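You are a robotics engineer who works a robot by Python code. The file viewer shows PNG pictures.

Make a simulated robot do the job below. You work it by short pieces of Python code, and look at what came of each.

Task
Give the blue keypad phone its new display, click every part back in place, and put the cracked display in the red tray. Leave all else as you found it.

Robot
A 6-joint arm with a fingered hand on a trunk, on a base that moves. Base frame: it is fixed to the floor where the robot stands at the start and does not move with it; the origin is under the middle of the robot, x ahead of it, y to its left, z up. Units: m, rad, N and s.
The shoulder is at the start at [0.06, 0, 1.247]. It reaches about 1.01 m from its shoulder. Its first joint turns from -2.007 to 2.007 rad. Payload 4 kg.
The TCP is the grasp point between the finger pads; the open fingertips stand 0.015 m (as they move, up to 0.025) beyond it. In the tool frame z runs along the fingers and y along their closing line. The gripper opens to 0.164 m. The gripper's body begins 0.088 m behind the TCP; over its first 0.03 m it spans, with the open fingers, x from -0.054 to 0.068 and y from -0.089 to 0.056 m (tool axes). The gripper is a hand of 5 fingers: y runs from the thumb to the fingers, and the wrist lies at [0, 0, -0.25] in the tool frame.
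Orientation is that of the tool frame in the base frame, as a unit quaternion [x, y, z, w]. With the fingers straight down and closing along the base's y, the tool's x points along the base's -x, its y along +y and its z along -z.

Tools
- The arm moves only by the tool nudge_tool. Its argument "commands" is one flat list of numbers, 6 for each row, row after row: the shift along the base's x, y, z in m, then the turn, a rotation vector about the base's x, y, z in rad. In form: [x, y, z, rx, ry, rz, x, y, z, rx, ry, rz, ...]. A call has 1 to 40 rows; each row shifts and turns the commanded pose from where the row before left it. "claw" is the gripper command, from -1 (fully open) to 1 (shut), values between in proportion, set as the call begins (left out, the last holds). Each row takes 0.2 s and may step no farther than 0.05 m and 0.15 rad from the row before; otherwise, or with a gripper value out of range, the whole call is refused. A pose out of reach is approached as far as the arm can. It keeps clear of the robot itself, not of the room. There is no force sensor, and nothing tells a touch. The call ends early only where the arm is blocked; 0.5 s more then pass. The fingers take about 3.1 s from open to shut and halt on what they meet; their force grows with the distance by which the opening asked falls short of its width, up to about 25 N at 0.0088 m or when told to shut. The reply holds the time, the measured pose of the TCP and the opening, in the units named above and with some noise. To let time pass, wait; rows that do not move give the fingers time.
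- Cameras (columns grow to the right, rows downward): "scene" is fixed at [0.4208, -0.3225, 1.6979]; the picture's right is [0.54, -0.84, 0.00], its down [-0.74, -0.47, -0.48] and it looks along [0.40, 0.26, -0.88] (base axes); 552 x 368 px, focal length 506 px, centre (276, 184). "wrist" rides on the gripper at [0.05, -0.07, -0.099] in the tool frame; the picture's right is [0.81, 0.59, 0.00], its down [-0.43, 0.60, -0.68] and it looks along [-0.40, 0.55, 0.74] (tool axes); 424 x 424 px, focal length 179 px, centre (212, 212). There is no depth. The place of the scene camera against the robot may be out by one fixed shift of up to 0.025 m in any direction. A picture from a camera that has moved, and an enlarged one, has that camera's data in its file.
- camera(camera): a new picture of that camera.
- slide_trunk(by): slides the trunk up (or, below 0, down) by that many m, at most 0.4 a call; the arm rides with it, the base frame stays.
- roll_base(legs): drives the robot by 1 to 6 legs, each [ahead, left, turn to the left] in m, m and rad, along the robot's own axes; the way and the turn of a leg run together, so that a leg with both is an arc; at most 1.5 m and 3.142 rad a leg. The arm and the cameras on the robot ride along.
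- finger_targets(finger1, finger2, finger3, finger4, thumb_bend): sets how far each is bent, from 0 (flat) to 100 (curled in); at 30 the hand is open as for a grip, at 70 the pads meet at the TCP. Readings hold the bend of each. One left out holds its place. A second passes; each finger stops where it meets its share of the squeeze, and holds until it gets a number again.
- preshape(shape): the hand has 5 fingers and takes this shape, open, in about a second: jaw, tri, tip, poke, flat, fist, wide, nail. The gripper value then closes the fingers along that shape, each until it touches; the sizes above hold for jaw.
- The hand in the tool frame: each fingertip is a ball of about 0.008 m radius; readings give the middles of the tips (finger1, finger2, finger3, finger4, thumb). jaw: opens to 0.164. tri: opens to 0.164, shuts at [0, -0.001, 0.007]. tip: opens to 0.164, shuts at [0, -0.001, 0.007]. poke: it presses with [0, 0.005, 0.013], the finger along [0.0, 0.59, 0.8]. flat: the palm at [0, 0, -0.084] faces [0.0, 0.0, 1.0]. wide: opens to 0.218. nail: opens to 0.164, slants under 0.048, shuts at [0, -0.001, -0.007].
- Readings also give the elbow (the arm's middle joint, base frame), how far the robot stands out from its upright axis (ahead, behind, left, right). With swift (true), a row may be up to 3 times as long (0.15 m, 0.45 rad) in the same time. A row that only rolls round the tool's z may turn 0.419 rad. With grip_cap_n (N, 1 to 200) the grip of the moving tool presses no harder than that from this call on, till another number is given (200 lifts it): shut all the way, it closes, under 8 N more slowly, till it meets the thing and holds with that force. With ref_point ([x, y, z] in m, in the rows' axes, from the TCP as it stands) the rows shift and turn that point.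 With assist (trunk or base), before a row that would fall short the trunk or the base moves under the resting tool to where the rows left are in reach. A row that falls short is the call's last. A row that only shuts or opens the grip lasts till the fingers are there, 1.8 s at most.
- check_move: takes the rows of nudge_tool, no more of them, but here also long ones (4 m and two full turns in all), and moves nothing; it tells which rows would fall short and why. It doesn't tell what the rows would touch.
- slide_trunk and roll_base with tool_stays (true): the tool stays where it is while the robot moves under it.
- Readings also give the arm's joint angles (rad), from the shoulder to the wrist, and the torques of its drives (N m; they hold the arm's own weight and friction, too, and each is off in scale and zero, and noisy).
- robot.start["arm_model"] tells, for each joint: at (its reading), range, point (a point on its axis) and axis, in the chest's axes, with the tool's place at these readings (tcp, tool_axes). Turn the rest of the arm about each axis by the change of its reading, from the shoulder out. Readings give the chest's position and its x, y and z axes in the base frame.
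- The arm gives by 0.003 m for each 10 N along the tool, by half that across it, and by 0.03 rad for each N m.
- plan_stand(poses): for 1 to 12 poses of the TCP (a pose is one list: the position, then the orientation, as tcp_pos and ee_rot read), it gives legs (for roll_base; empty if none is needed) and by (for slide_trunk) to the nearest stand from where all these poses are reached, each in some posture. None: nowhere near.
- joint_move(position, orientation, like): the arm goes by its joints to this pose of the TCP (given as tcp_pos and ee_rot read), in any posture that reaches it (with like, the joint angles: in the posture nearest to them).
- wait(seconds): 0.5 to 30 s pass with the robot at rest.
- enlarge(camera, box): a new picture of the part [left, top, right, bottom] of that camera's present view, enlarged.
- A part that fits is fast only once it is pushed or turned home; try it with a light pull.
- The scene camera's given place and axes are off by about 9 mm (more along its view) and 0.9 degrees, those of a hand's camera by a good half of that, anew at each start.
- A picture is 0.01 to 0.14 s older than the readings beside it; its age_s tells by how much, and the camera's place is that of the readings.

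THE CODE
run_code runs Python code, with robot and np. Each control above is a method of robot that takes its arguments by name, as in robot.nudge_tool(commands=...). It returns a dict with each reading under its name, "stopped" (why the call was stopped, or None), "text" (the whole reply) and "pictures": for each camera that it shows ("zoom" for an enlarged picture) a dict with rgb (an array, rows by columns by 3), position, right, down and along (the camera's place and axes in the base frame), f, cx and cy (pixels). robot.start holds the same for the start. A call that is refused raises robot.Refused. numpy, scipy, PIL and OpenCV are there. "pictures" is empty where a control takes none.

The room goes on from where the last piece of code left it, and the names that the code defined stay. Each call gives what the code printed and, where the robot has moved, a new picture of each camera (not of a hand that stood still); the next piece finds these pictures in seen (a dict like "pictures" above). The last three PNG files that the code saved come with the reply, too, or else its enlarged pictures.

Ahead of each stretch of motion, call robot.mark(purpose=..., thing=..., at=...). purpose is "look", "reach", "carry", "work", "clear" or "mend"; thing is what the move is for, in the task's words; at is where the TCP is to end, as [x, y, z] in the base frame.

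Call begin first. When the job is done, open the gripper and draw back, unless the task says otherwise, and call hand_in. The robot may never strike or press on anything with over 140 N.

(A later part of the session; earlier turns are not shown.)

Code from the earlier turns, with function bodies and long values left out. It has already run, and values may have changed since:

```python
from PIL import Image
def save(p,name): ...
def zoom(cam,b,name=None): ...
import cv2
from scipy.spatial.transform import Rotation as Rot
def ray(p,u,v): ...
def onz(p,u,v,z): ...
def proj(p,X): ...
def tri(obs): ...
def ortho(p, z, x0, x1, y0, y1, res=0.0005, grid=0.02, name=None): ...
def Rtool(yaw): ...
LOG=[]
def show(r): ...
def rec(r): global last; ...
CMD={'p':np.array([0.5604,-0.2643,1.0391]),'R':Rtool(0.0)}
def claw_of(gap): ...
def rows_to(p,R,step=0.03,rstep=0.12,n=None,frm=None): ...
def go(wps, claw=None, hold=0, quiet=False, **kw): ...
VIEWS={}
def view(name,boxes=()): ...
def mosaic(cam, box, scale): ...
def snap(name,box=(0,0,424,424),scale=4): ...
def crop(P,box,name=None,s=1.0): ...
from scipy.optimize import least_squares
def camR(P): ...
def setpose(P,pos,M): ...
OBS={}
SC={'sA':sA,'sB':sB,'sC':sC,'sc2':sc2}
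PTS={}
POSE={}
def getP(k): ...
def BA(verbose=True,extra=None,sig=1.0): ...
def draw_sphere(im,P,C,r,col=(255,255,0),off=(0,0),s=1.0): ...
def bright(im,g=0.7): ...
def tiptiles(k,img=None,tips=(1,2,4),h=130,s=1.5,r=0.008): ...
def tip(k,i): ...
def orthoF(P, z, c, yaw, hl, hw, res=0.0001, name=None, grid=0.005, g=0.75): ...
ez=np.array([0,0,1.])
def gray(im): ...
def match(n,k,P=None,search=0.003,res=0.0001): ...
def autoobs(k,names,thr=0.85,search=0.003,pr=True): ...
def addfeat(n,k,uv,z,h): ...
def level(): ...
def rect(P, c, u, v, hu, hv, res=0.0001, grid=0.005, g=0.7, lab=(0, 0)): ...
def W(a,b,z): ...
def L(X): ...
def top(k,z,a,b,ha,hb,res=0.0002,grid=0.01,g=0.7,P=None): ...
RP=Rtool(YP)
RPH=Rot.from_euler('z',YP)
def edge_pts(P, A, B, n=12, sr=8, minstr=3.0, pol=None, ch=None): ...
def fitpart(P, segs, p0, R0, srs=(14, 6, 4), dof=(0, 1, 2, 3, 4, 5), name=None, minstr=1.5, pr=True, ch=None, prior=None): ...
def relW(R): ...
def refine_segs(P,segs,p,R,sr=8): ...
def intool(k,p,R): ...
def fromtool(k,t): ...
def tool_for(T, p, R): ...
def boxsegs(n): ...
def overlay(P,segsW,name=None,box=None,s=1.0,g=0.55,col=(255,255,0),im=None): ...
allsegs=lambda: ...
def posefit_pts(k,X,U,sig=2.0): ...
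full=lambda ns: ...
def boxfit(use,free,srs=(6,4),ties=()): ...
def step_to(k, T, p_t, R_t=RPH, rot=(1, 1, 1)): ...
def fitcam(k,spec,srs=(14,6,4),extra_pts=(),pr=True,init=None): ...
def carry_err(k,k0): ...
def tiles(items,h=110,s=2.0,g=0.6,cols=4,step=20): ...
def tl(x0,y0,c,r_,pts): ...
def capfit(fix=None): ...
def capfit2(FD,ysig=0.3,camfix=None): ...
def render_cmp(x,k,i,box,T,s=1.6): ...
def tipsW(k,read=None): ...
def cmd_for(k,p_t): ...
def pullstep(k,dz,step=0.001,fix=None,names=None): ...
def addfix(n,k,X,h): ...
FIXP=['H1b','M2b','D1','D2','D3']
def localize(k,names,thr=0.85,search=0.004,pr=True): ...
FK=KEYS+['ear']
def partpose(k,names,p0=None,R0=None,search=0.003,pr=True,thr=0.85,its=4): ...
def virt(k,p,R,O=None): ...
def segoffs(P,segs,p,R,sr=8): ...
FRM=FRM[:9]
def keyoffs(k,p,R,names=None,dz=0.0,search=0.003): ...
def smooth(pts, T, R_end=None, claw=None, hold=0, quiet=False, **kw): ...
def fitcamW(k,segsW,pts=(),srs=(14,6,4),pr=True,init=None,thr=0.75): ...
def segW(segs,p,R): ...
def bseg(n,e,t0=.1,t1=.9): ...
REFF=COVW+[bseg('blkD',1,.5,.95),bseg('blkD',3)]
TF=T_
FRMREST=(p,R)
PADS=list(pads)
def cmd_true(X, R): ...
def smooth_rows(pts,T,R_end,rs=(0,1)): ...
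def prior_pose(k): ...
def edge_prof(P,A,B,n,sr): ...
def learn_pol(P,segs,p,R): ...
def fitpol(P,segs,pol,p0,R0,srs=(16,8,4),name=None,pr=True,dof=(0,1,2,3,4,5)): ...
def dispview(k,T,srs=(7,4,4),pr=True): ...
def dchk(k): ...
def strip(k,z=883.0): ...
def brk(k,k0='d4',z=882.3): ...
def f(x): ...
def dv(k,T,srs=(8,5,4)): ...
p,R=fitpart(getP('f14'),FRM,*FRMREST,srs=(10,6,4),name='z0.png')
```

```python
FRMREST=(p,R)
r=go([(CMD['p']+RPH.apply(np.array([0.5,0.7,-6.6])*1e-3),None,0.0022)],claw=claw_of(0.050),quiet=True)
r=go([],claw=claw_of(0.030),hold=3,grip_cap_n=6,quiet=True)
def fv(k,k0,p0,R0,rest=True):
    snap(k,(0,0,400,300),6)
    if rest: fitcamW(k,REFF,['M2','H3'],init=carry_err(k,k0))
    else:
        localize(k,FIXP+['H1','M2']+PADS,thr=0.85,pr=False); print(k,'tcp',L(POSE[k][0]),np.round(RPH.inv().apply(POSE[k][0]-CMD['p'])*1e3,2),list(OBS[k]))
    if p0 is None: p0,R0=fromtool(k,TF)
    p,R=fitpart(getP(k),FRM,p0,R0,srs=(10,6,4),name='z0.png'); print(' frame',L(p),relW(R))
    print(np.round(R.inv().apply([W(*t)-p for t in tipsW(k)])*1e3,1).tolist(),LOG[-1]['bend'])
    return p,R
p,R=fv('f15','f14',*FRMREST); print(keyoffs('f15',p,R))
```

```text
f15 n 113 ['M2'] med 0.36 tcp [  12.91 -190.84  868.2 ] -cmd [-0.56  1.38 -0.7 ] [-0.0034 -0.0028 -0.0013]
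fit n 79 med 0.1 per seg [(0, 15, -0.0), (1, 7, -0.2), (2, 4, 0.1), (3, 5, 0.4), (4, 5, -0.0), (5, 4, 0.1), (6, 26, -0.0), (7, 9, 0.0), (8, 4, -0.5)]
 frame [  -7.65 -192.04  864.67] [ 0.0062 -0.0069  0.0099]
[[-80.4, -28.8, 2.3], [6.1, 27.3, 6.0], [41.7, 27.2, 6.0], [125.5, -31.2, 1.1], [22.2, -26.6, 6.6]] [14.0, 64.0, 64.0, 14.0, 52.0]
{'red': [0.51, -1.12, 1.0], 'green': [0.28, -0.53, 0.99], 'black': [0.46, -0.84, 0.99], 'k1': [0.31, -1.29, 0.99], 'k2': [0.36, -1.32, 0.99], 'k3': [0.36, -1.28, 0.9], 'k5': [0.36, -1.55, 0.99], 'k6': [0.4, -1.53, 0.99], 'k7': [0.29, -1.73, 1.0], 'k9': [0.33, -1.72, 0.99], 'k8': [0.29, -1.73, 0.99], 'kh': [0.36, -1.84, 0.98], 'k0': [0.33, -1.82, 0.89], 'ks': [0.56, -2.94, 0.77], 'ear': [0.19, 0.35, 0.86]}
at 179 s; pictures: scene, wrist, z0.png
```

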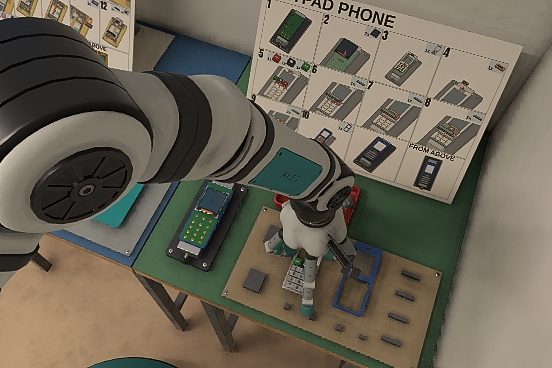

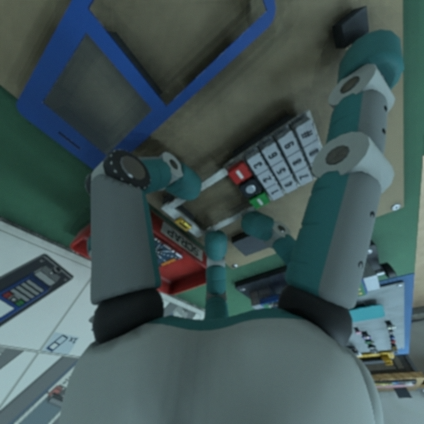

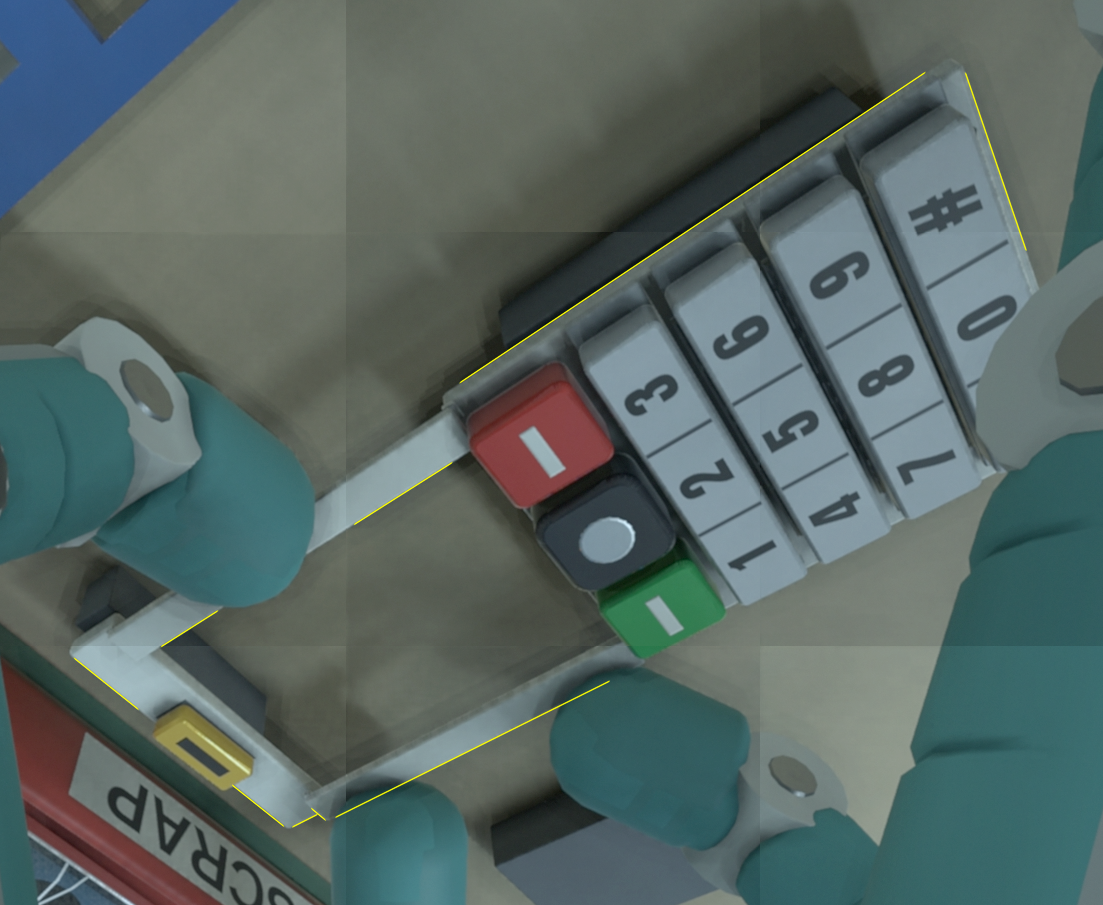

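```python
r=go([],claw=claw_of(0.030),hold=1,grip_cap_n=10,quiet=True)
r=rec(robot.finger_targets(finger1=0,finger4=0))
TF=intool('f15',p,R)
robot.mark(purpose='carry',thing='key frame',at=[float(x) for x in W(20.5,1.2,888.6)])
r=smooth([CMD['p']+np.array([0,0,0.008])],1.0,quiet=True)
p,R=fv('f16','f15',None,None); print(keyoffs('f16',p,R)); TF=intool('f16',p,R); print(np.round(TF[0]*1e3,2))
```

```text
f16 n 117 ['M2'] med 0.41 tcp [  13.29 -191.52  875.83] -cmd [-0.05  0.79 -1.07] [-0.0031 -0.0048 -0.0014]
fit n 84 med 0.13 per seg [(0, 20, 0.1), (1, 7, -0.2), (2, 4, 0.0), (3, 5, 0.2), (4, 5, -0.2), (5, 4, 0.3), (6, 26, 0.0), (7, 9, -0.0), (8, 4, 2.1)]
 frame [  -7.25 -192.71  872.08] [-0.0021 -0.0115  0.0097]
[[-86.8, -29.6, 8.2], [6.1, 27.2, 6.4], [41.7, 27.2, 6.4], [126.6, -31.2, 1.5], [22.2, -26.6, 6.5]] [10.0, 64.0, 64.0, 13.0, 52.0]
{'red': [0.5, -1.13, 1.0], 'green': [0.3, -0.5, 0.99], 'black': [0.47, -0.83, 0.99], 'k1': [0.32, -1.25, 0.99], 'k2': [0.37, -1.3, 0.99], 'k3': [0.35, -1.28, 0.9], 'k5': [0.37, -1.52, 0.99], 'k6': [0.4, -1.51, 0.98], 'k7': [0.3, -1.67, 1.0], 'k9': [0.34, -1.7, 0.99], 'k8': [0.29, -1.69, 0.99], 'kh': [0.37, -1.82, 0.99], 'k0': [0.3, -1.77, 1.0], 'ks': [0.27, -1.75, 0.98], 'ear': [0.2, 0.3, 0.9]}
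[20.56 -1.21  3.66]
at 182 s; pictures: scene, wrist, z0.png
```

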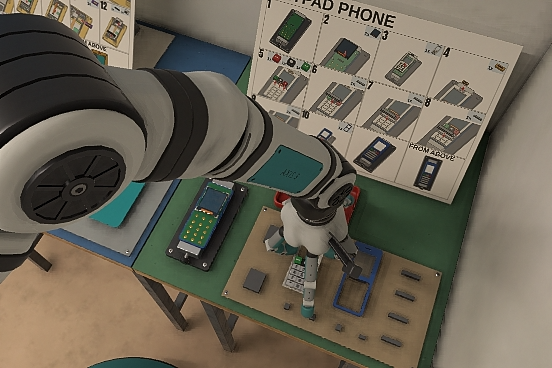

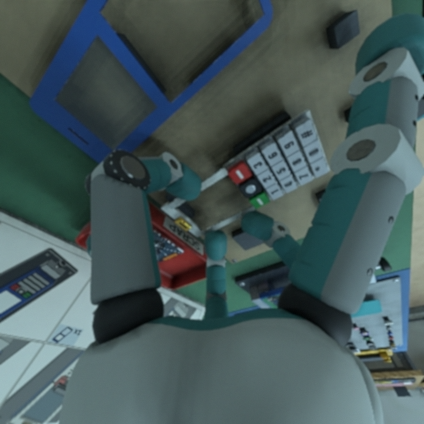

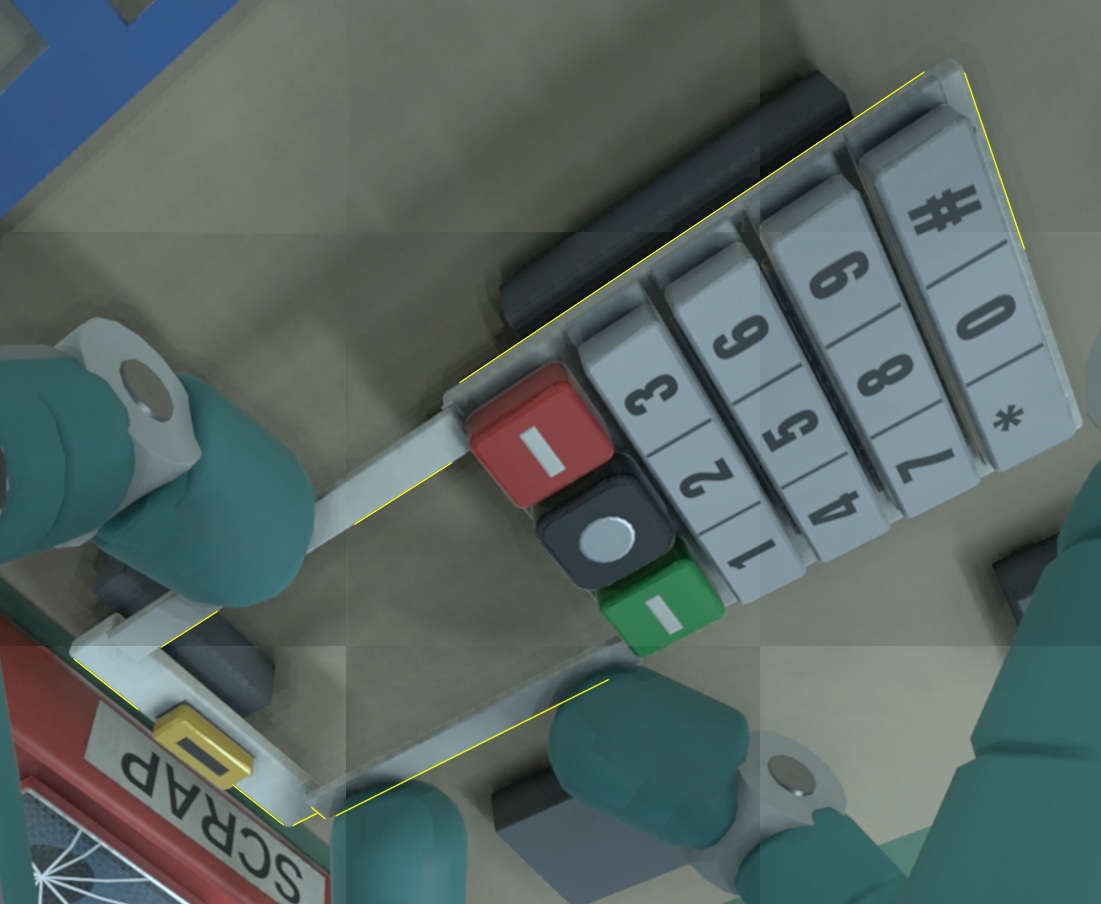

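```python
tp,tR=tool_for(TF,W(0,0,892),RPH*Rot.from_rotvec([0,-0.004,0]))
cR=(tR*POSE['f16'][1].inv())*CMD['R']; cp=tp-RPH.apply(np.array([-0.8,1.8,-0.4])*1e-3); print(L(cp),np.round(RPH.inv().apply((cR*RP.inv()).as_rotvec()),4))
r=smooth([W(14.5,-165,889),W(19,-80,901),W(21,-15,899),cp],4.0,R_end=cR,quiet=True)
p,R=fv('f17','f16',None,None,rest=False); print(keyoffs('f17',p,R)); TF=intool('f17',p,R); print(np.round(TF[0]*1e3,2))
```

```text
[ 21.38  -0.82 896.  ] [ 0.0021  0.0075 -0.0097]
f17 tcp [ 20.72   0.89 895.7 ] [-0.66  1.71 -0.3 ] ['H1b', 'M2b', 'D2', 'H1']
fit n 84 med 0.24 per seg [(0, 20, 0.4), (1, 7, 0.1), (2, 4, -0.0), (3, 5, 0.0), (4, 5, -0.1), (5, 4, -0.7), (6, 26, -0.1), (7, 9, -0.2), (8, 4, 1.1)]
 frame [  0.09  -0.01 891.91] [ 0.0016 -0.003   0.0012]
[[-86.7, -29.8, 8.8], [6.1, 27.1, 6.6], [40.7, 27.1, 6.0], [126.7, -31.2, 1.4], [22.3, -26.7, 6.7]] [10.0, 64.0, 64.0, 13.0, 52.0]
{'red': [0.65, -1.11, 1.0], 'green': [0.42, -0.4, 0.99], 'black': [0.57, -0.78, 0.99], 'k1': [0.41, -1.12, 0.99], 'k2': [0.47, -1.21, 1.0], 'k3': [0.47, -1.25, 0.9], 'k5': [0.45, -1.42, 0.99], 'k6': [0.49, -1.48, 0.99], 'k7': [0.34, -1.5, 1.0], 'k9': [0.39, -1.65, 0.99], 'k8': [0.35, -1.59, 0.99], 'kh': [0.4, -1.75, 0.99], 'k0': [0.31, -1.66, 0.99], 'ks': [0.26, -1.57, 0.95], 'ear': [0.33, 0.25, 0.99]}
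[20.6  -1.09  3.94]
at 186 s; pictures: scene, wrist, z0.png
```

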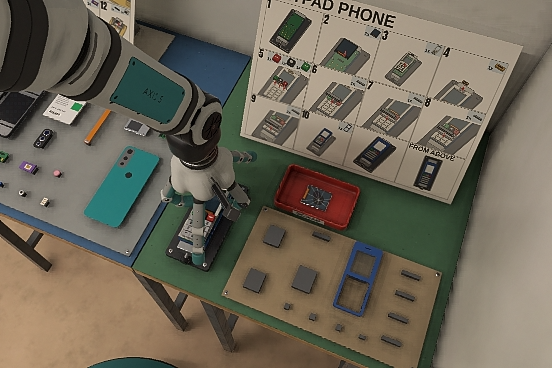

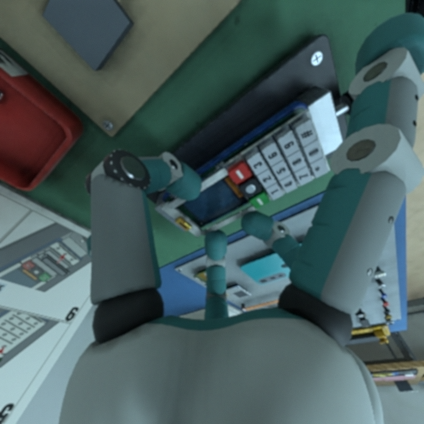

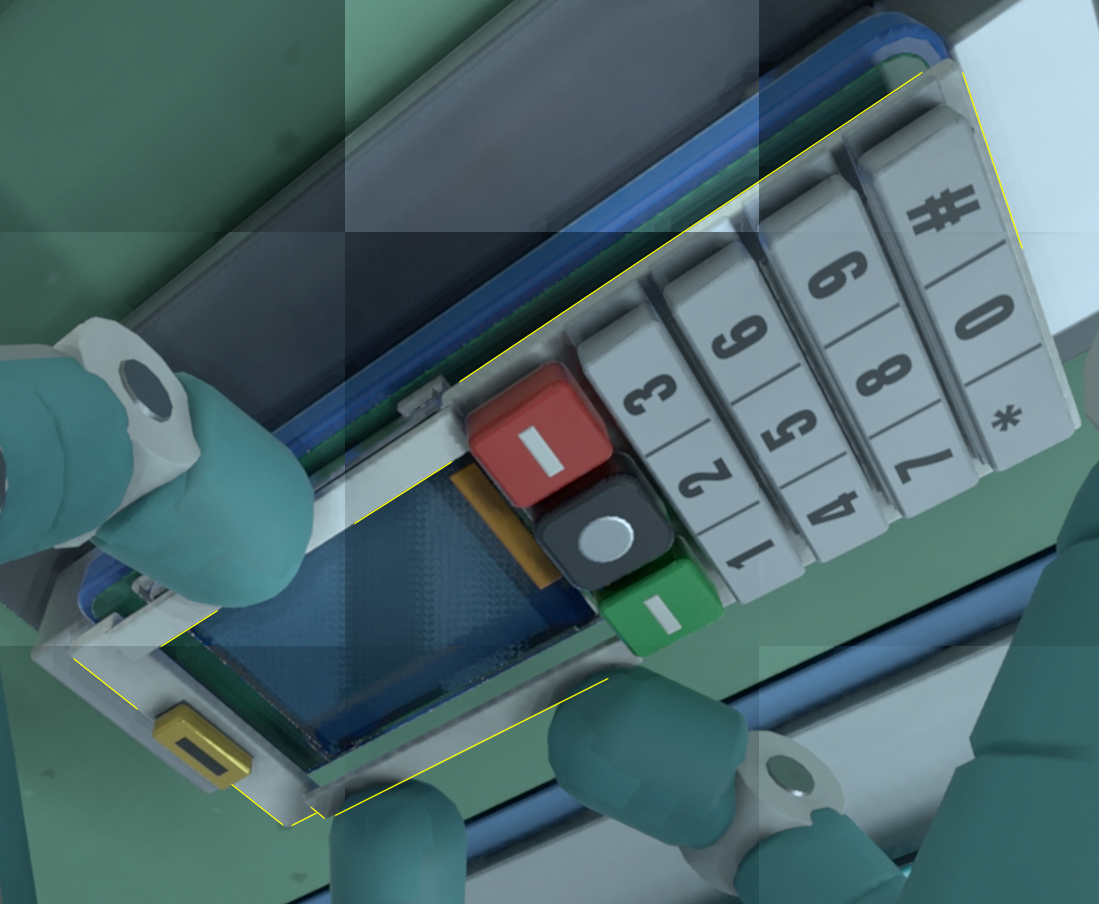

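```python
r=go([(CMD['p']+RPH.apply(np.array([0,0.1,-4.3])*1e-3),None,0.0015)],quiet=True)
p,R=fv('f18','f17',None,None,rest=False); print(keyoffs('f18',p,R)); TF=intool('f18',p,R); print(np.round(TF[0]*1e3,2))
```

```text
f18 tcp [ 20.13   1.14 891.26] [-1.25  1.86 -0.44] ['H1b', 'M2b', 'D2', 'H1']
fit n 84 med 0.21 per seg [(0, 20, 0.2), (1, 7, 0.1), (2, 4, -0.0), (3, 5, -0.1), (4, 5, -0.0), (5, 4, -0.5), (6, 26, -0.1), (7, 9, -0.1), (8, 4, 1.2)]
 frame [ -0.42   0.18 887.61] [ 0.0032 -0.0005  0.0017]
[[-86.9, -29.6, 8.3], [6.1, 27.2, 6.5], [40.7, 27.1, 5.9], [126.6, -31.3, 1.8], [22.2, -26.7, 6.7]] [10.0, 64.0, 64.0, 13.0, 52.0]
{'red': [-0.33, 1.81, 1.0], 'green': [0.31, -0.4, 0.99], 'black': [0.21, 0.21, 0.99], 'k8': [-0.24, -1.16, 0.94], 'ks': [-0.21, 1.65, 0.81], 'ear': [0.06, -0.42, 0.99]}
[20.52 -1.16  3.77]
at 187 s; pictures: scene, wrist, z0.png
```

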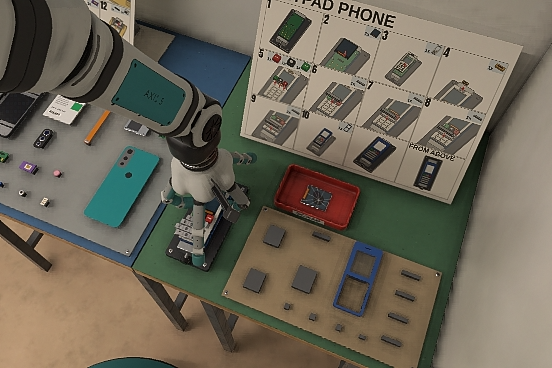

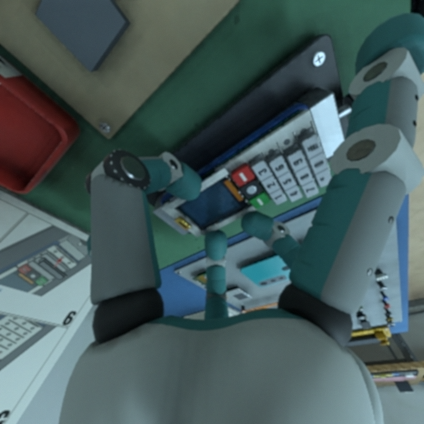

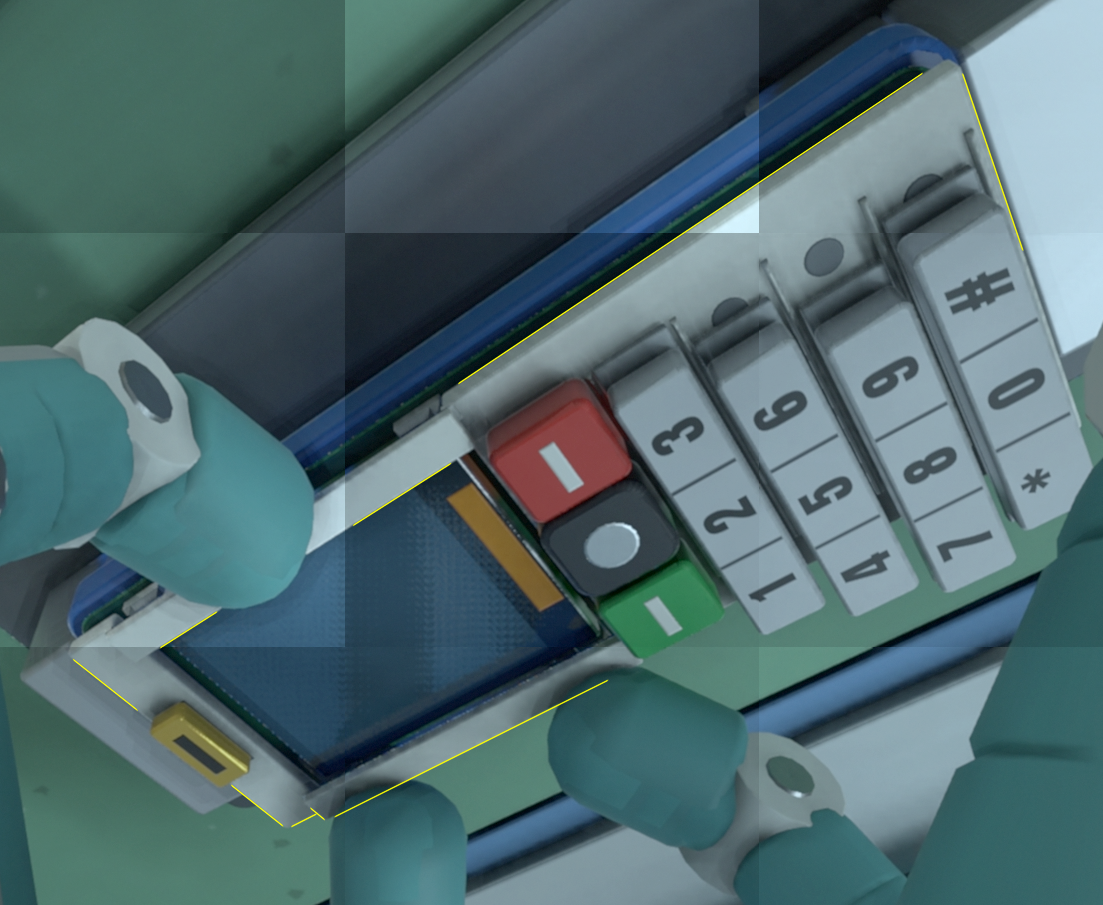

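```python
def kpos(k,dz=0.0,names=None,guess={},search=0.003,thr=0.72,P=None):
    # place of each key feature against its seat, at seat height + dz
    out={}
    for n in names or FK:
        g=guess.get(n,(0,0)); sh=RPH.apply(np.array([g[0],g[1],dz])*1e-3)
        o=keyoffs(k,W(0,0,885)+sh,RPH,names=[n],search=search)
        if n in o and o[n][2]>thr: out[n]=[round(o[n][0]+g[0],2),round(o[n][1]+g[1],2),o[n][2]]
    return out
G={'k1':(0,5),'k2':(0,5),'k3':(0,5),'k5':(0,9),'k6':(0,9),'k7':(0,11),'k8':(0,11),'k9':(0,11),'k0':(0,8),'kh':(0,8),'ks':(0,8),'red':(0,2)}
print(kpos('f18',2.6,guess=G))
print(kpos('f17',6.9))
im=top('f18',891.6,0,0,68,40,res=0.00012,grid=0.01,g=0.7)
P=mosaic('scene',(160,195,230,275),6); SC['m2']=P
im2=cv2.resize(bright(P['rgb']),None,fx=im.shape[0]/P['rgb'].shape[0],fy=im.shape[0]/P['rgb'].shape[0])[:im.shape[0]]
Image.fromarray(np.hstack([im[:im2.shape[0]],im2])).save('z0.png')
```

```text
{'red': [-0.74, 1.94, 1.0], 'green': [-0.13, -0.2, 0.99], 'black': [-0.21, 0.36, 0.99], 'k1': [-0.32, 5.03, 0.98], 'k2': [-0.28, 4.95, 0.99], 'k3': [-0.29, 4.92, 0.89], 'k5': [-0.2, 8.81, 1.0], 'k6': [-0.14, 8.75, 0.99], 'k7': [-0.54, 12.09, 0.99], 'k9': [-0.59, 11.95, 0.99], 'k8': [-0.59, 12.02, 0.99], 'kh': [-0.52, 8.11, 1.0], 'k0': [-0.58, 8.19, 1.0], 'ks': [-0.6, 8.27, 0.99], 'ear': [-0.33, -0.12, 0.99]}
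{'red': [0.73, -1.16, 1.0], 'green': [0.48, -0.43, 0.99], 'black': [0.64, -0.83, 0.99], 'k1': [0.47, -1.2, 0.99], 'k2': [0.55, -1.29, 0.99], 'k3': [0.56, -1.34, 0.89], 'k5': [0.53, -1.55, 0.99], 'k6': [0.59, -1.6, 0.99], 'k7': [0.42, -1.67, 1.0], 'k9': [0.5, -1.81, 1.0], 'k8': [0.43, -1.75, 0.99], 'kh': [0.51, -1.93, 0.99], 'k0': [0.42, -1.85, 0.99], 'ks': [0.34, -1.76, 0.95], 'ear': [0.56, 0.37, 0.99]}
at 187 s; pictures: z0.png
```

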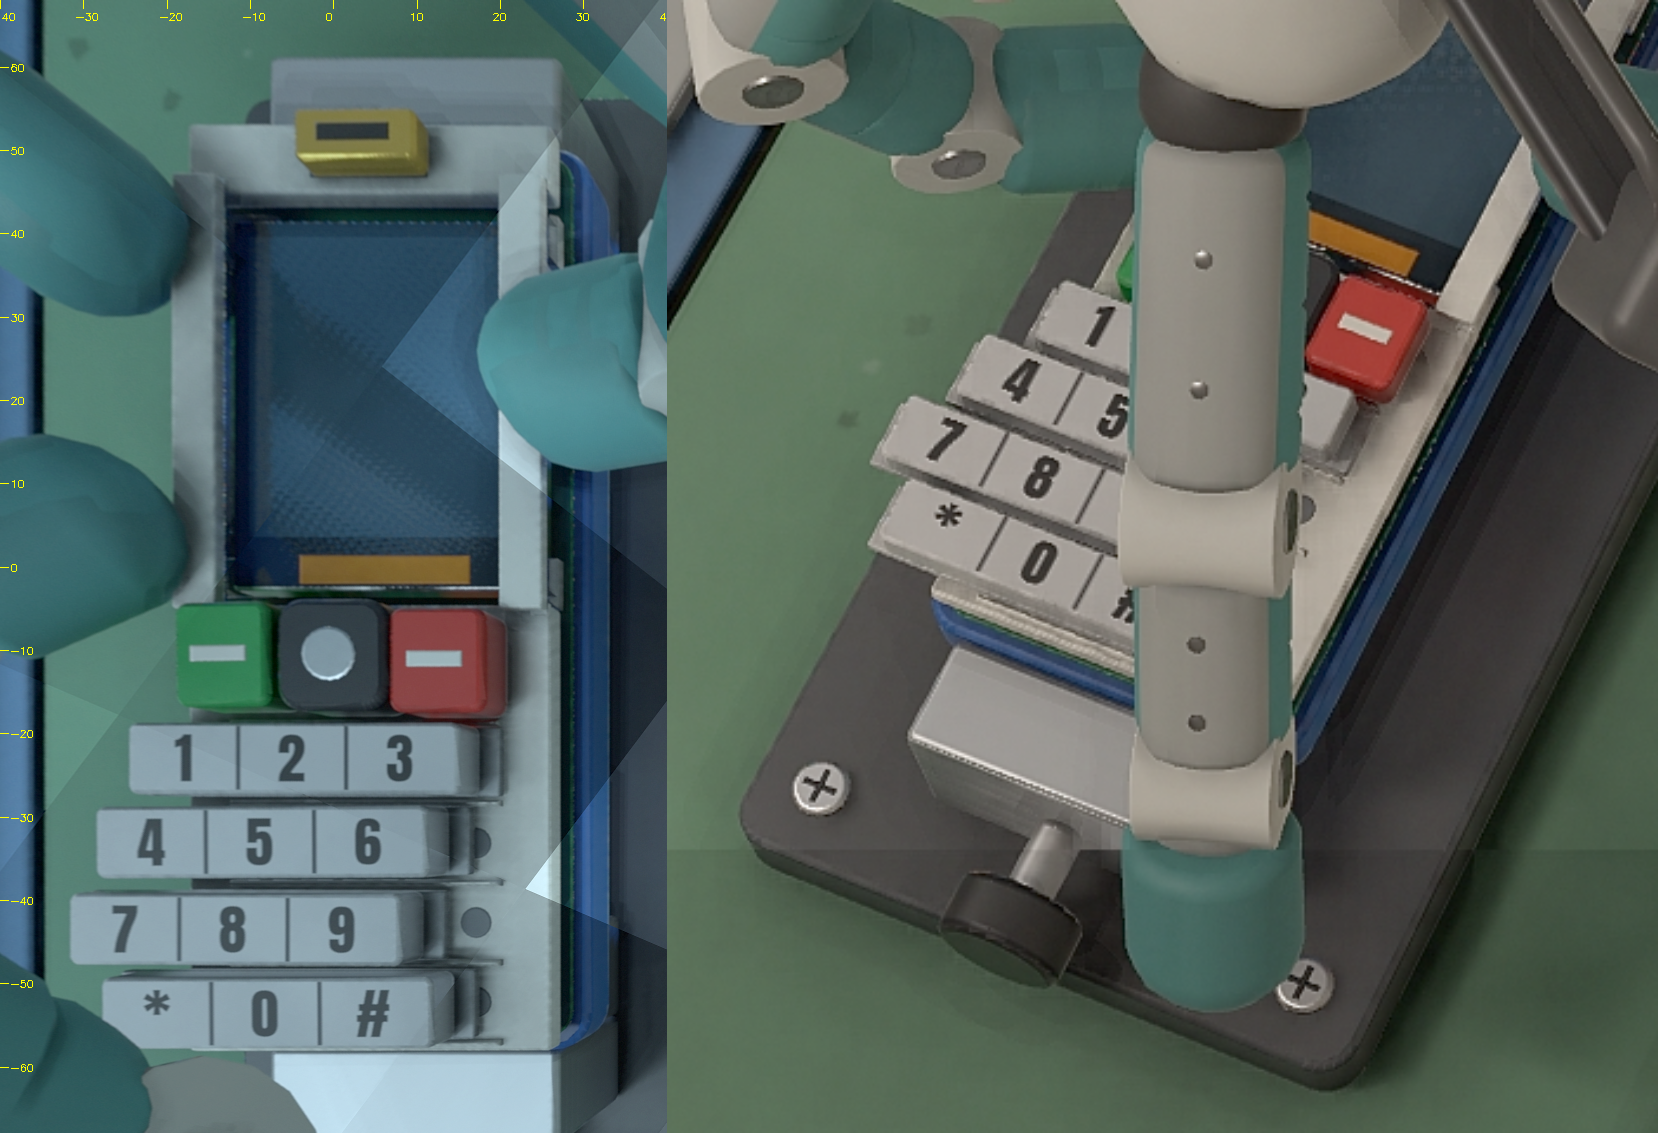

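```python
r=go([(CMD['p']+RPH.apply(np.array([0.45,-0.1,-2.7])*1e-3),None,0.001)],quiet=True)
p,R=fv('f19','f18',None,None,rest=False); TF2=intool('f19',p,R); print(np.round(TF2[0]*1e3,2))
print(kpos('f19',0,guess=G)); print(last['joint torques'])
```

```text
f19 tcp [ 21.07   0.88 889.49] [-0.76  1.7   0.49] ['H1b', 'M2b', 'D2', 'H1']
fit n 84 med 0.14 per seg [(0, 20, 0.1), (1, 7, 0.0), (2, 4, -0.1), (3, 5, -0.0), (4, 5, -0.1), (5, 4, -0.7), (6, 26, -0.1), (7, 9, -0.1), (8, 4, 1.2)]
 frame [  0.46   0.02 885.92] [ 0.0013  0.0021 -0.0002]
[[-86.8, -29.9, 8.1], [6.1, 27.1, 6.5], [40.7, 27.1, 6.0], [126.7, -31.2, 1.8], [22.2, -26.7, 6.6]] [10.0, 64.0, 64.0, 13.0, 52.0]
[20.58 -1.07  3.72]
{'red': [0.52, 1.02, 1.0], 'green': [0.51, 1.34, 0.99], 'black': [0.48, 1.14, 0.99], 'k1': [0.71, 5.89, 0.99], 'k2': [0.74, 5.7, 0.99], 'k3': [0.71, 5.56, 0.89], 'k5': [0.74, 11.29, 0.99], 'k6': [0.74, 11.12, 0.99], 'ear': [1.35, 1.0, 0.98]}
[-0.11, -21.42, -0.66, -6.39, -0.19, -0.36, 0.16]
at 187 s; pictures: scene, wrist, z0.png
```

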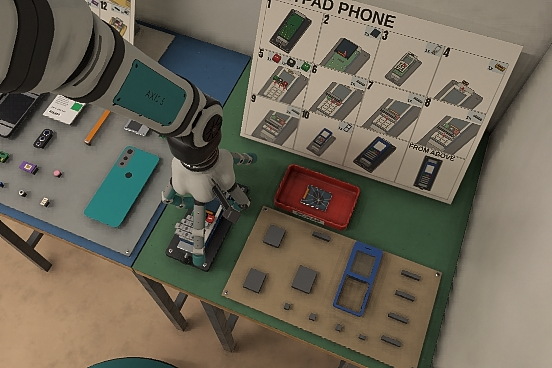

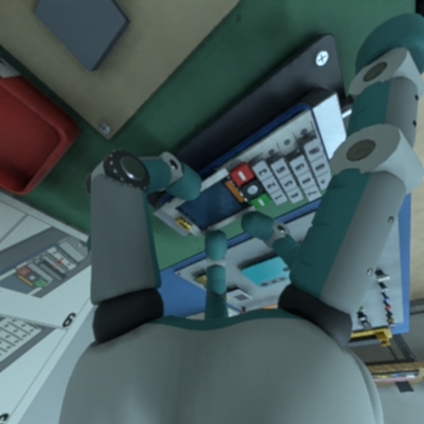

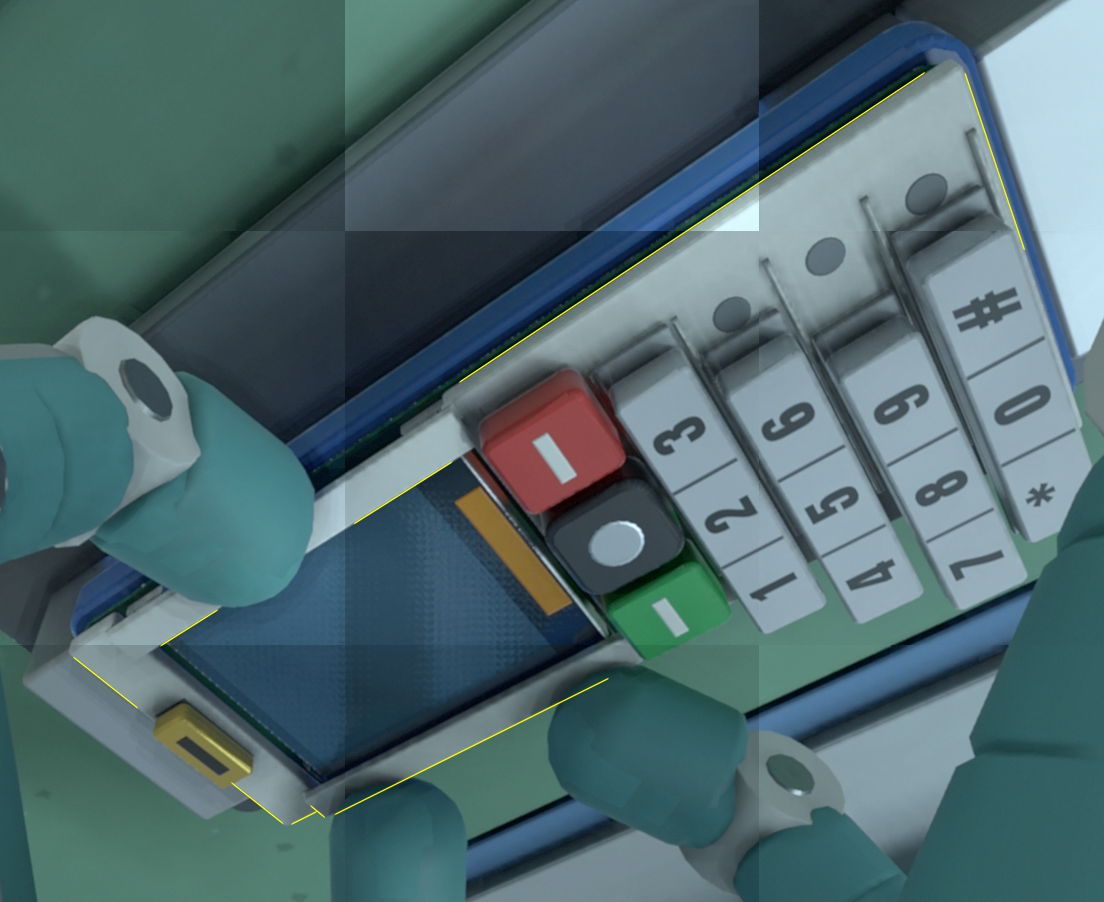

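```python
PARTS={'red':(-10.2,-14,889.1,5.6,5.4),'black':(-10.2,0,889.1,5.6,5.4),'green':(-10.2,14,889.1,5.6,5.4),
 'r1':(-22.9,0,889.0,4.6,20.2),'r2':(-32.9,0,889.0,4.6,20.2),'r3':(-42.9,0,889.0,4.6,20.2),'r4':(-52.9,0,889.0,4.6,20.2),'ear':(54.85,-0.37,885.9,2.2,6.5)}
def samp(im,P,X):
    uv=proj(P,X).astype(np.float32); return cv2.remap(im,uv[...,0]-0.5,uv[...,1]-0.5,cv2.INTER_LINEAR)
_lg={}
def lg(k):
    if k not in _lg:
        _lg[k]=cv2.GaussianBlur(np.log((VIEWS[k] if k in VIEWS else SC[k])['rgb'].astype(np.float32).mean(2)+10),(0,0),1.0)
    return _lg[k]
def hp(im,s): return im-cv2.GaussianBlur(im,(0,0),s)
def patchfit(n,ks,x0=(0,0,0,0,0,0),ref='f2',free=(0,1,2,3,4,5),res=0.15,pr=True,shr=0.0,brange=None):
    a,b,z,ha,hb=PARTS[n]; ha-=shr;hb-=shr
    bs=np.arange(-hb,hb+1e-6,res) if brange is None else np.arange(brange[0],brange[1],res)
    A,B=np.meshgrid(np.arange(-ha,ha+1e-6,res),bs,indexing='ij'); M=np.stack([A,B,0*A],-1)*1e-3
    O=W(a,b,z); sh=M.shape
    T=samp(lg(ref),getP(ref),O+RPH.apply(M.reshape(-1,3)).reshape(sh))
    ks=[ks] if isinstance(ks,str) else ks; Ps=[getP(k) for k in ks]; x=np.array(x0,float)
    for bl in (4,2,0.8):
        Tb=hp(cv2.GaussianBlur(T,(0,0),bl),8); Tb/=Tb.std()
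        def f(y):
            x[list(free)]=y; R=RPH*Rot.from_rotvec(x[3:]*0.01); X=O+RPH.apply(x[:3]*1e-3)+R.apply(M.reshape(-1,3)).reshape(sh); out=[]
            for k,P in zip(ks,Ps):
                I=hp(cv2.GaussianBlur(samp(lg(k),P,X),(0,0),bl),8); out.append((I/I.std()-Tb).ravel())
            return np.concatenate(out)
        def jac(y): 
            return np.stack([(f(y+d)-f(y-d))/0.16 for d in np.eye(len(y))*0.08],1)
        s=least_squares(f,x[list(free)].copy(),jac=jac,loss='soft_l1',f_scale=0.3,max_nfev=25); f(s.x)
    if pr: print(n,ks,np.round(x,2),'rms',round(float(np.sqrt((s.fun**2).mean())),2))
    return x.copy()
for k,dz,g in [('f17',6.9,dict(r1=-1.3,r2=-1.55,r3=-1.75,r4=-1.85,red=-1.1,black=-.8,green=-.4,ear=.4)),('f18',2.6,dict(r1=5,r2=8.8,r3=12,r4=8.2,red=1.9,black=.4,green=-.2,ear=0)),('f19',1.2,dict(r1=5,r2=10.5,r3=14,r4=10,red=0.3,black=.3,green=.3,ear=0.2))]:
    for n in PARTS:
        patchfit(n,k,(0,g[n],dz,0,0,0),free=(0,1,2,3,4,5) if n[0]=='r' and n!='red' else (0,1,2,5),shr=0.6)
crop(VIEWS['f19'],(1400,550,2050,1300),'z0.png',1.7)
```

```text
red ['f17'] [ 0.87 -0.77  6.27  0.    0.    0.82] rms 0.22
black ['f17'] [ 0.86 -0.05  5.97  0.    0.   19.51] rms 0.11
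green ['f17'] [ 0.54 -0.18  6.63  0.    0.    1.55] rms 0.09
r1 ['f17'] [ 0.49 -1.62  7.38  0.09  0.25  0.32] rms 0.14
r2 ['f17'] [ 0.53 -1.88  7.37  0.13  0.18  0.43] rms 0.08
r3 ['f17'] [ 0.52 -2.31  7.67 -0.25  0.48  0.5 ] rms 0.09
r4 ['f17'] [ 0.65 -2.64  7.96 -0.65  0.59  0.74] rms 0.09
ear ['f17'] [ 0.02 -0.05  7.59  0.    0.    1.81] rms 0.05
red ['f18'] [-0.53  2.56  1.61  0.    0.    0.11] rms 0.23
black ['f18'] [ 0.03  1.25  1.53  0.    0.   10.61] rms 0.1
green ['f18'] [-0.08 -0.    2.39  0.    0.    1.44] rms 0.08
r1 ['f18'] [-0.3   4.8   2.82  0.18  0.03  0.04] rms 0.15
r2 ['f18'] [-0.2   8.52  2.96  0.27 -0.29  0.52] rms 0.08
r3 ['f18'] [-0.52 11.52  3.18  0.03  0.14 -0.07] rms 0.07
r4 ['f18'] [-0.47  7.78  3.04  0.07 -0.97  0.24] rms 0.34
ear ['f18'] [-0.9  -0.57  3.31  0.    0.    1.03] rms 0.05
red ['f19'] [ 0.54  1.09 -0.09  0.    0.   -1.06] rms 0.22
black ['f19'] [ 0.57  1.44 -0.27  0.    0.   11.24] rms 0.1
green ['f19'] [0.47 1.16 0.24 0.   0.   0.57] rms 0.11
r1 ['f19'] [ 0.61  4.65  1.37 -0.16  0.31 -0.09] rms 0.15
r2 ['f19'] [ 0.74 10.15  1.36 -0.05  0.43  0.07] rms 0.07
r3 ['f19'] [ 0.43 15.32  1.46 -0.14  0.5   1.33] rms 0.08
r4 ['f19'] [ 0.58  9.99  1.56 -0.18  0.45 -0.16] rms 0.41
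ear ['f19'] [ 0.06 -0.14  1.62  0.    0.    1.74] rms 0.05
at 187 s; pictures: z0.png
```

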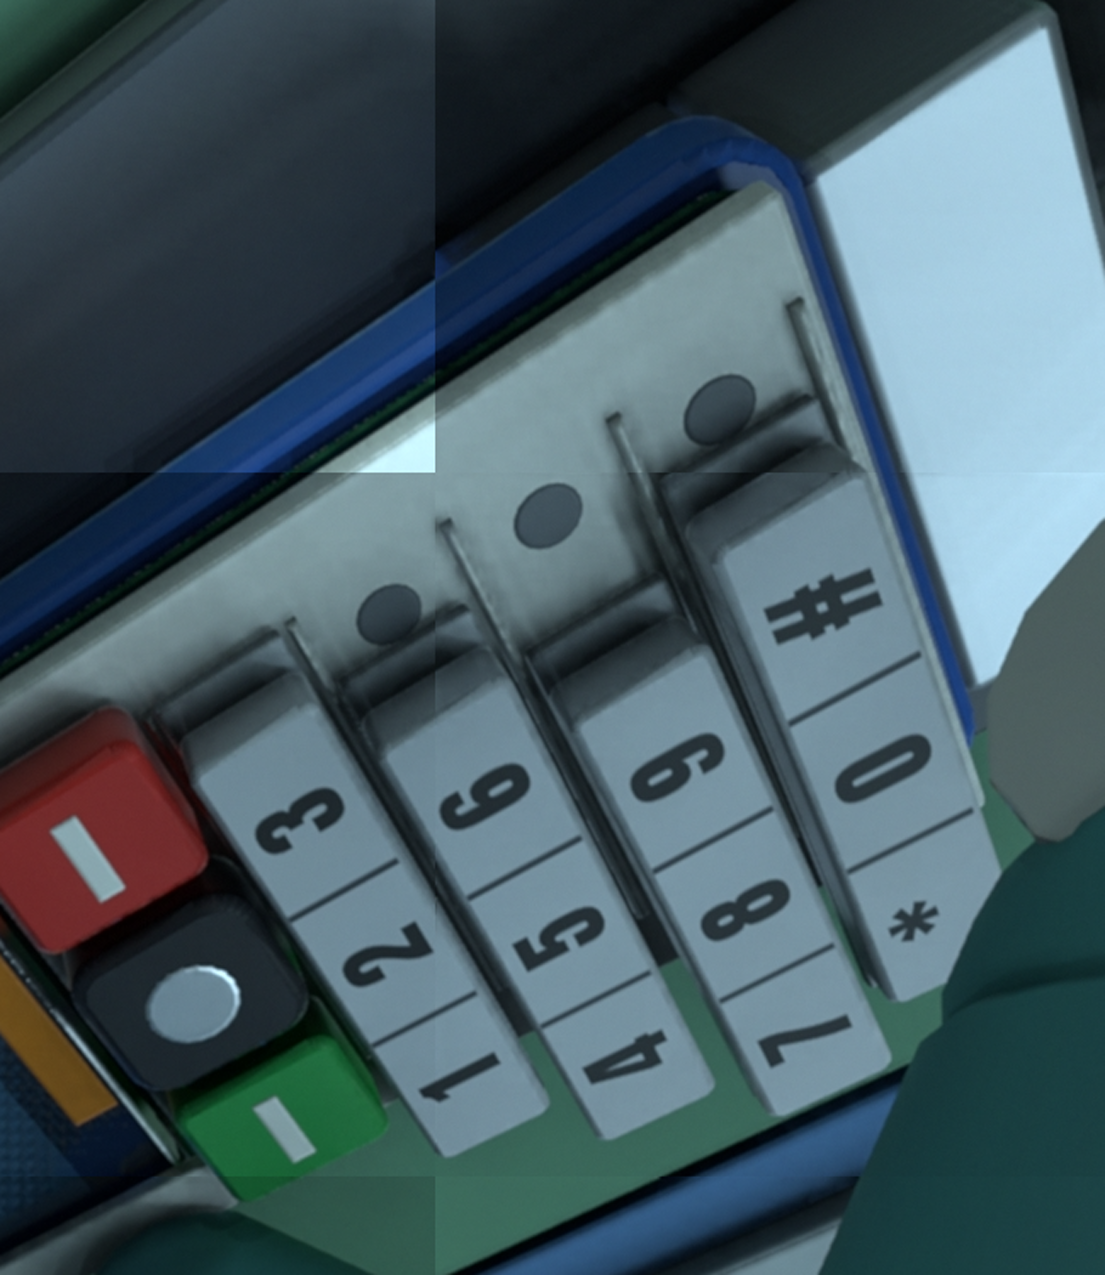

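```python
for r_ in LOG[-5:]: print(r_['clock'],r_['tcp_pos'],r_['joint torques'])
print(list(SC))
P=mosaic('scene',(170,175,250,265),6); SC['m3']=P
S=getP('m3'); Wv=getP('f19')
im=overlay(S,[],None,g=0.6)
for n in ['red','green','black','ear']:
    for dz,col in [(0,(255,255,0)),(1.7,(255,0,255))]:
        uv=proj(S,PTS[n]+ez*dz*1e-3); print(n,dz,np.round(uv,1))
Image.fromarray(cv2.resize(im,None,fx=2.4,fy=2.4,interpolation=cv2.INTER_CUBIC)).save('z0.png')
```

```text
180.4 [0.7257, -0.1865, 0.8696] [0.3, -24.06, -0.33, -6.11, -0.13, 0.0, 0.16]
181.6 [0.7267, -0.1876, 0.8759] [0.61, -24.32, -0.42, -6.85, -0.16, 0.06, 0.1]
185.7 [0.6997, 0.0045, 0.8954] [0.17, -22.04, -0.33, -5.28, -0.19, -0.04, 0.14]
186.6 [0.6977, 0.0038, 0.8915] [0.63, -21.59, -0.47, -5.25, -0.1, -0.02, 0.07]
187.4 [0.6996, 0.003, 0.8899] [-0.11, -21.42, -0.66, -6.39, -0.19, -0.36, 0.16]
['sA', 'sB', 'sC', 'sc2', 'sg1', 'sc3', 'st', 'post2', 'm1', 'm2']
red 0 [243.3 263.1]
red 1.7 [242.7 260.6]
green 0 [156.1 229.1]
green 1.7 [155.3 226.6]
black 0 [199.1 246.1]
black 1.7 [198.4 243.6]
ear 0 [298.2  68.7]
ear 1.7 [297.6  66. ]
at 187 s; pictures: z0.png
```

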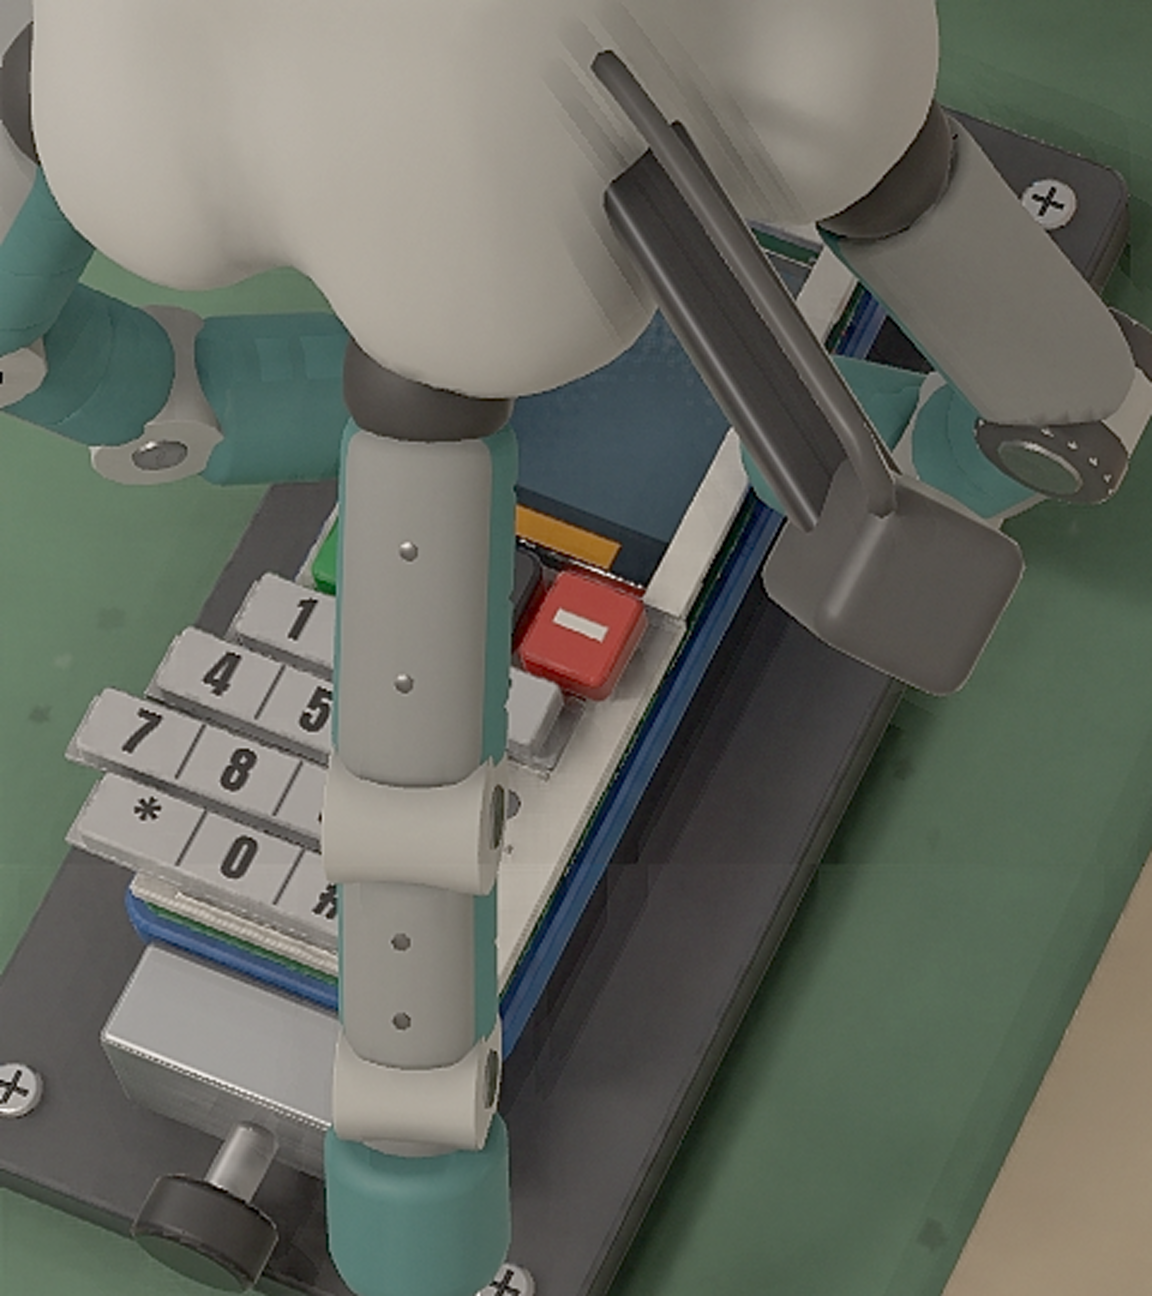

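```python
def cen(k,n,guess=(0,0,0),h=4.2):
    P=getP(k); X=PTS[n]+RPH.apply(np.array(guess)*1e-3); a,b,z=L(X); res=0.05
    im=top(k,z,a,b,2.6,h,res=res*1e-3,grid=0,g=1).astype(float); f=im.min(2); lo,hi=np.percentile(f,10),np.percentile(f,95); w=np.clip((f-lo)/(hi-lo),0,1); w=np.clip((w-0.25)*2,0,1)
    I,J=np.indices(w.shape); da=2.6-((w*I).sum()/w.sum()+0.5)*res; db=h-((w*J).sum()/w.sum()+0.5)*res
    return W(a+da,b+db,z),im
ims=[]
for k in SC:
    P=getP(k); uv=proj(P,PTS['red']); H_,W_=P['rgb'].shape[:2]
    if 10<uv[0]<W_-10 and 10<uv[1]<H_-10:
        X,im=cen(k,'red'); print(k,round(P['f']),np.round(L(X)-L(PTS['red']),2)); ims.append(im.astype(np.uint8))
for k in ['f2','f3','f7','f19']:
    X,im=cen(k,'red'); print(k,np.round(L(X)-L(PTS['red']),2)); ims.append(im.astype(np.uint8))
for k in ['m3','f19']:
    d=PTS['red']-getP(k)['position']; d=RPH.inv().apply(d); print(k,'parallax',np.round(-d[:2]/d[2],3))
Image.fromarray(np.hstack(ims)).save('z0.png')
```

```text
sA 1691 [-0.1   0.17  0.  ]
sc2 2528 [-0.11  0.13  0.  ]
sg1 3033 [-0.1   0.14  0.  ]
m1 3033 [-0.17 -1.4   0.  ]
m2 3033 [0.26 1.72 0.  ]
m3 3033 [0.59 0.77 0.  ]
f2 [-0.1   0.15  0.  ]
f3 [-0.09  0.16  0.  ]
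f7 [-0.1   0.18  0.  ]
f19 [0.42 1.01 0.  ]
m3 parallax [0.368 0.306]
f19 parallax [0.201 0.595]
at 187 s; pictures: z0.png
```

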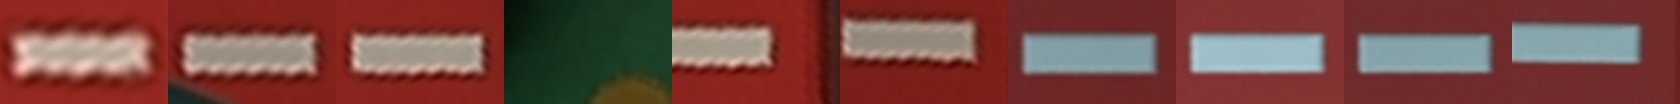

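```python
robot.mark(purpose='clear',thing='key frame',at=[float(x) for x in CMD['p']])
r=go([],claw=claw_of(0.052),hold=2,grip_cap_n=25,quiet=True)
p,R=fv('f20','f19',W(0.2,0,885.4),RPH,rest=False); print(last['joint torques'],last['clock'])
G=dict(k1=(0,5),k2=(0,5),k3=(0,5),k5=(0,10.5),k6=(0,10.5),k7=(0,15),k8=(0,15),k9=(0,15),k0=(0,10),kh=(0,10),ks=(0,10))
print(kpos('f20',0,guess=G))
```

```text
f20 tcp [ 21.69   1.03 888.86] [-0.14  1.85 -0.14] ['H1b', 'M2b', 'D2', 'H1']
fit n 82 med 0.14 per seg [(0, 21, -0.0), (1, 7, 0.0), (2, 4, 0.0), (3, 5, 0.1), (4, 5, 0.0), (5, 2, 0.2), (6, 26, -0.0), (7, 8, -0.1), (8, 4, -0.1)]
 frame [  0.11   0.3  886.47] [-0.0204 -0.0201  0.0153]
[[-88.3, -30.0, 10.5], [4.5, 31.8, 4.1], [44.8, 30.7, 2.6], [132.4, -35.8, 1.6], [22.9, -31.0, 2.3]] [0.0, 60.0, 60.0, 8.0, 51.0]
[0.13, -21.49, -0.52, -5.53, -0.17, 0.01, 0.14] 188.9
{'red': [0.43, 1.31, 1.0], 'green': [0.33, 1.38, 0.99], 'black': [0.37, 1.34, 0.99], 'k1': [-0.1, 5.48, 0.99], 'k2': [0.12, 5.6, 0.99], 'k3': [0.29, 5.69, 0.89], 'k5': [0.06, 10.7, 0.99], 'k6': [0.26, 10.83, 0.99], 'k7': [-0.67, 15.27, 0.98], 'k9': [-0.03, 15.72, 0.99], 'k8': [-0.36, 15.52, 0.99], 'kh': [-0.07, 10.19, 0.99], 'k0': [-0.12, 10.02, 0.83], 'ear': [2.33, 2.16, 0.97]}
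at 189 s; pictures: scene, wrist, z0.png
```

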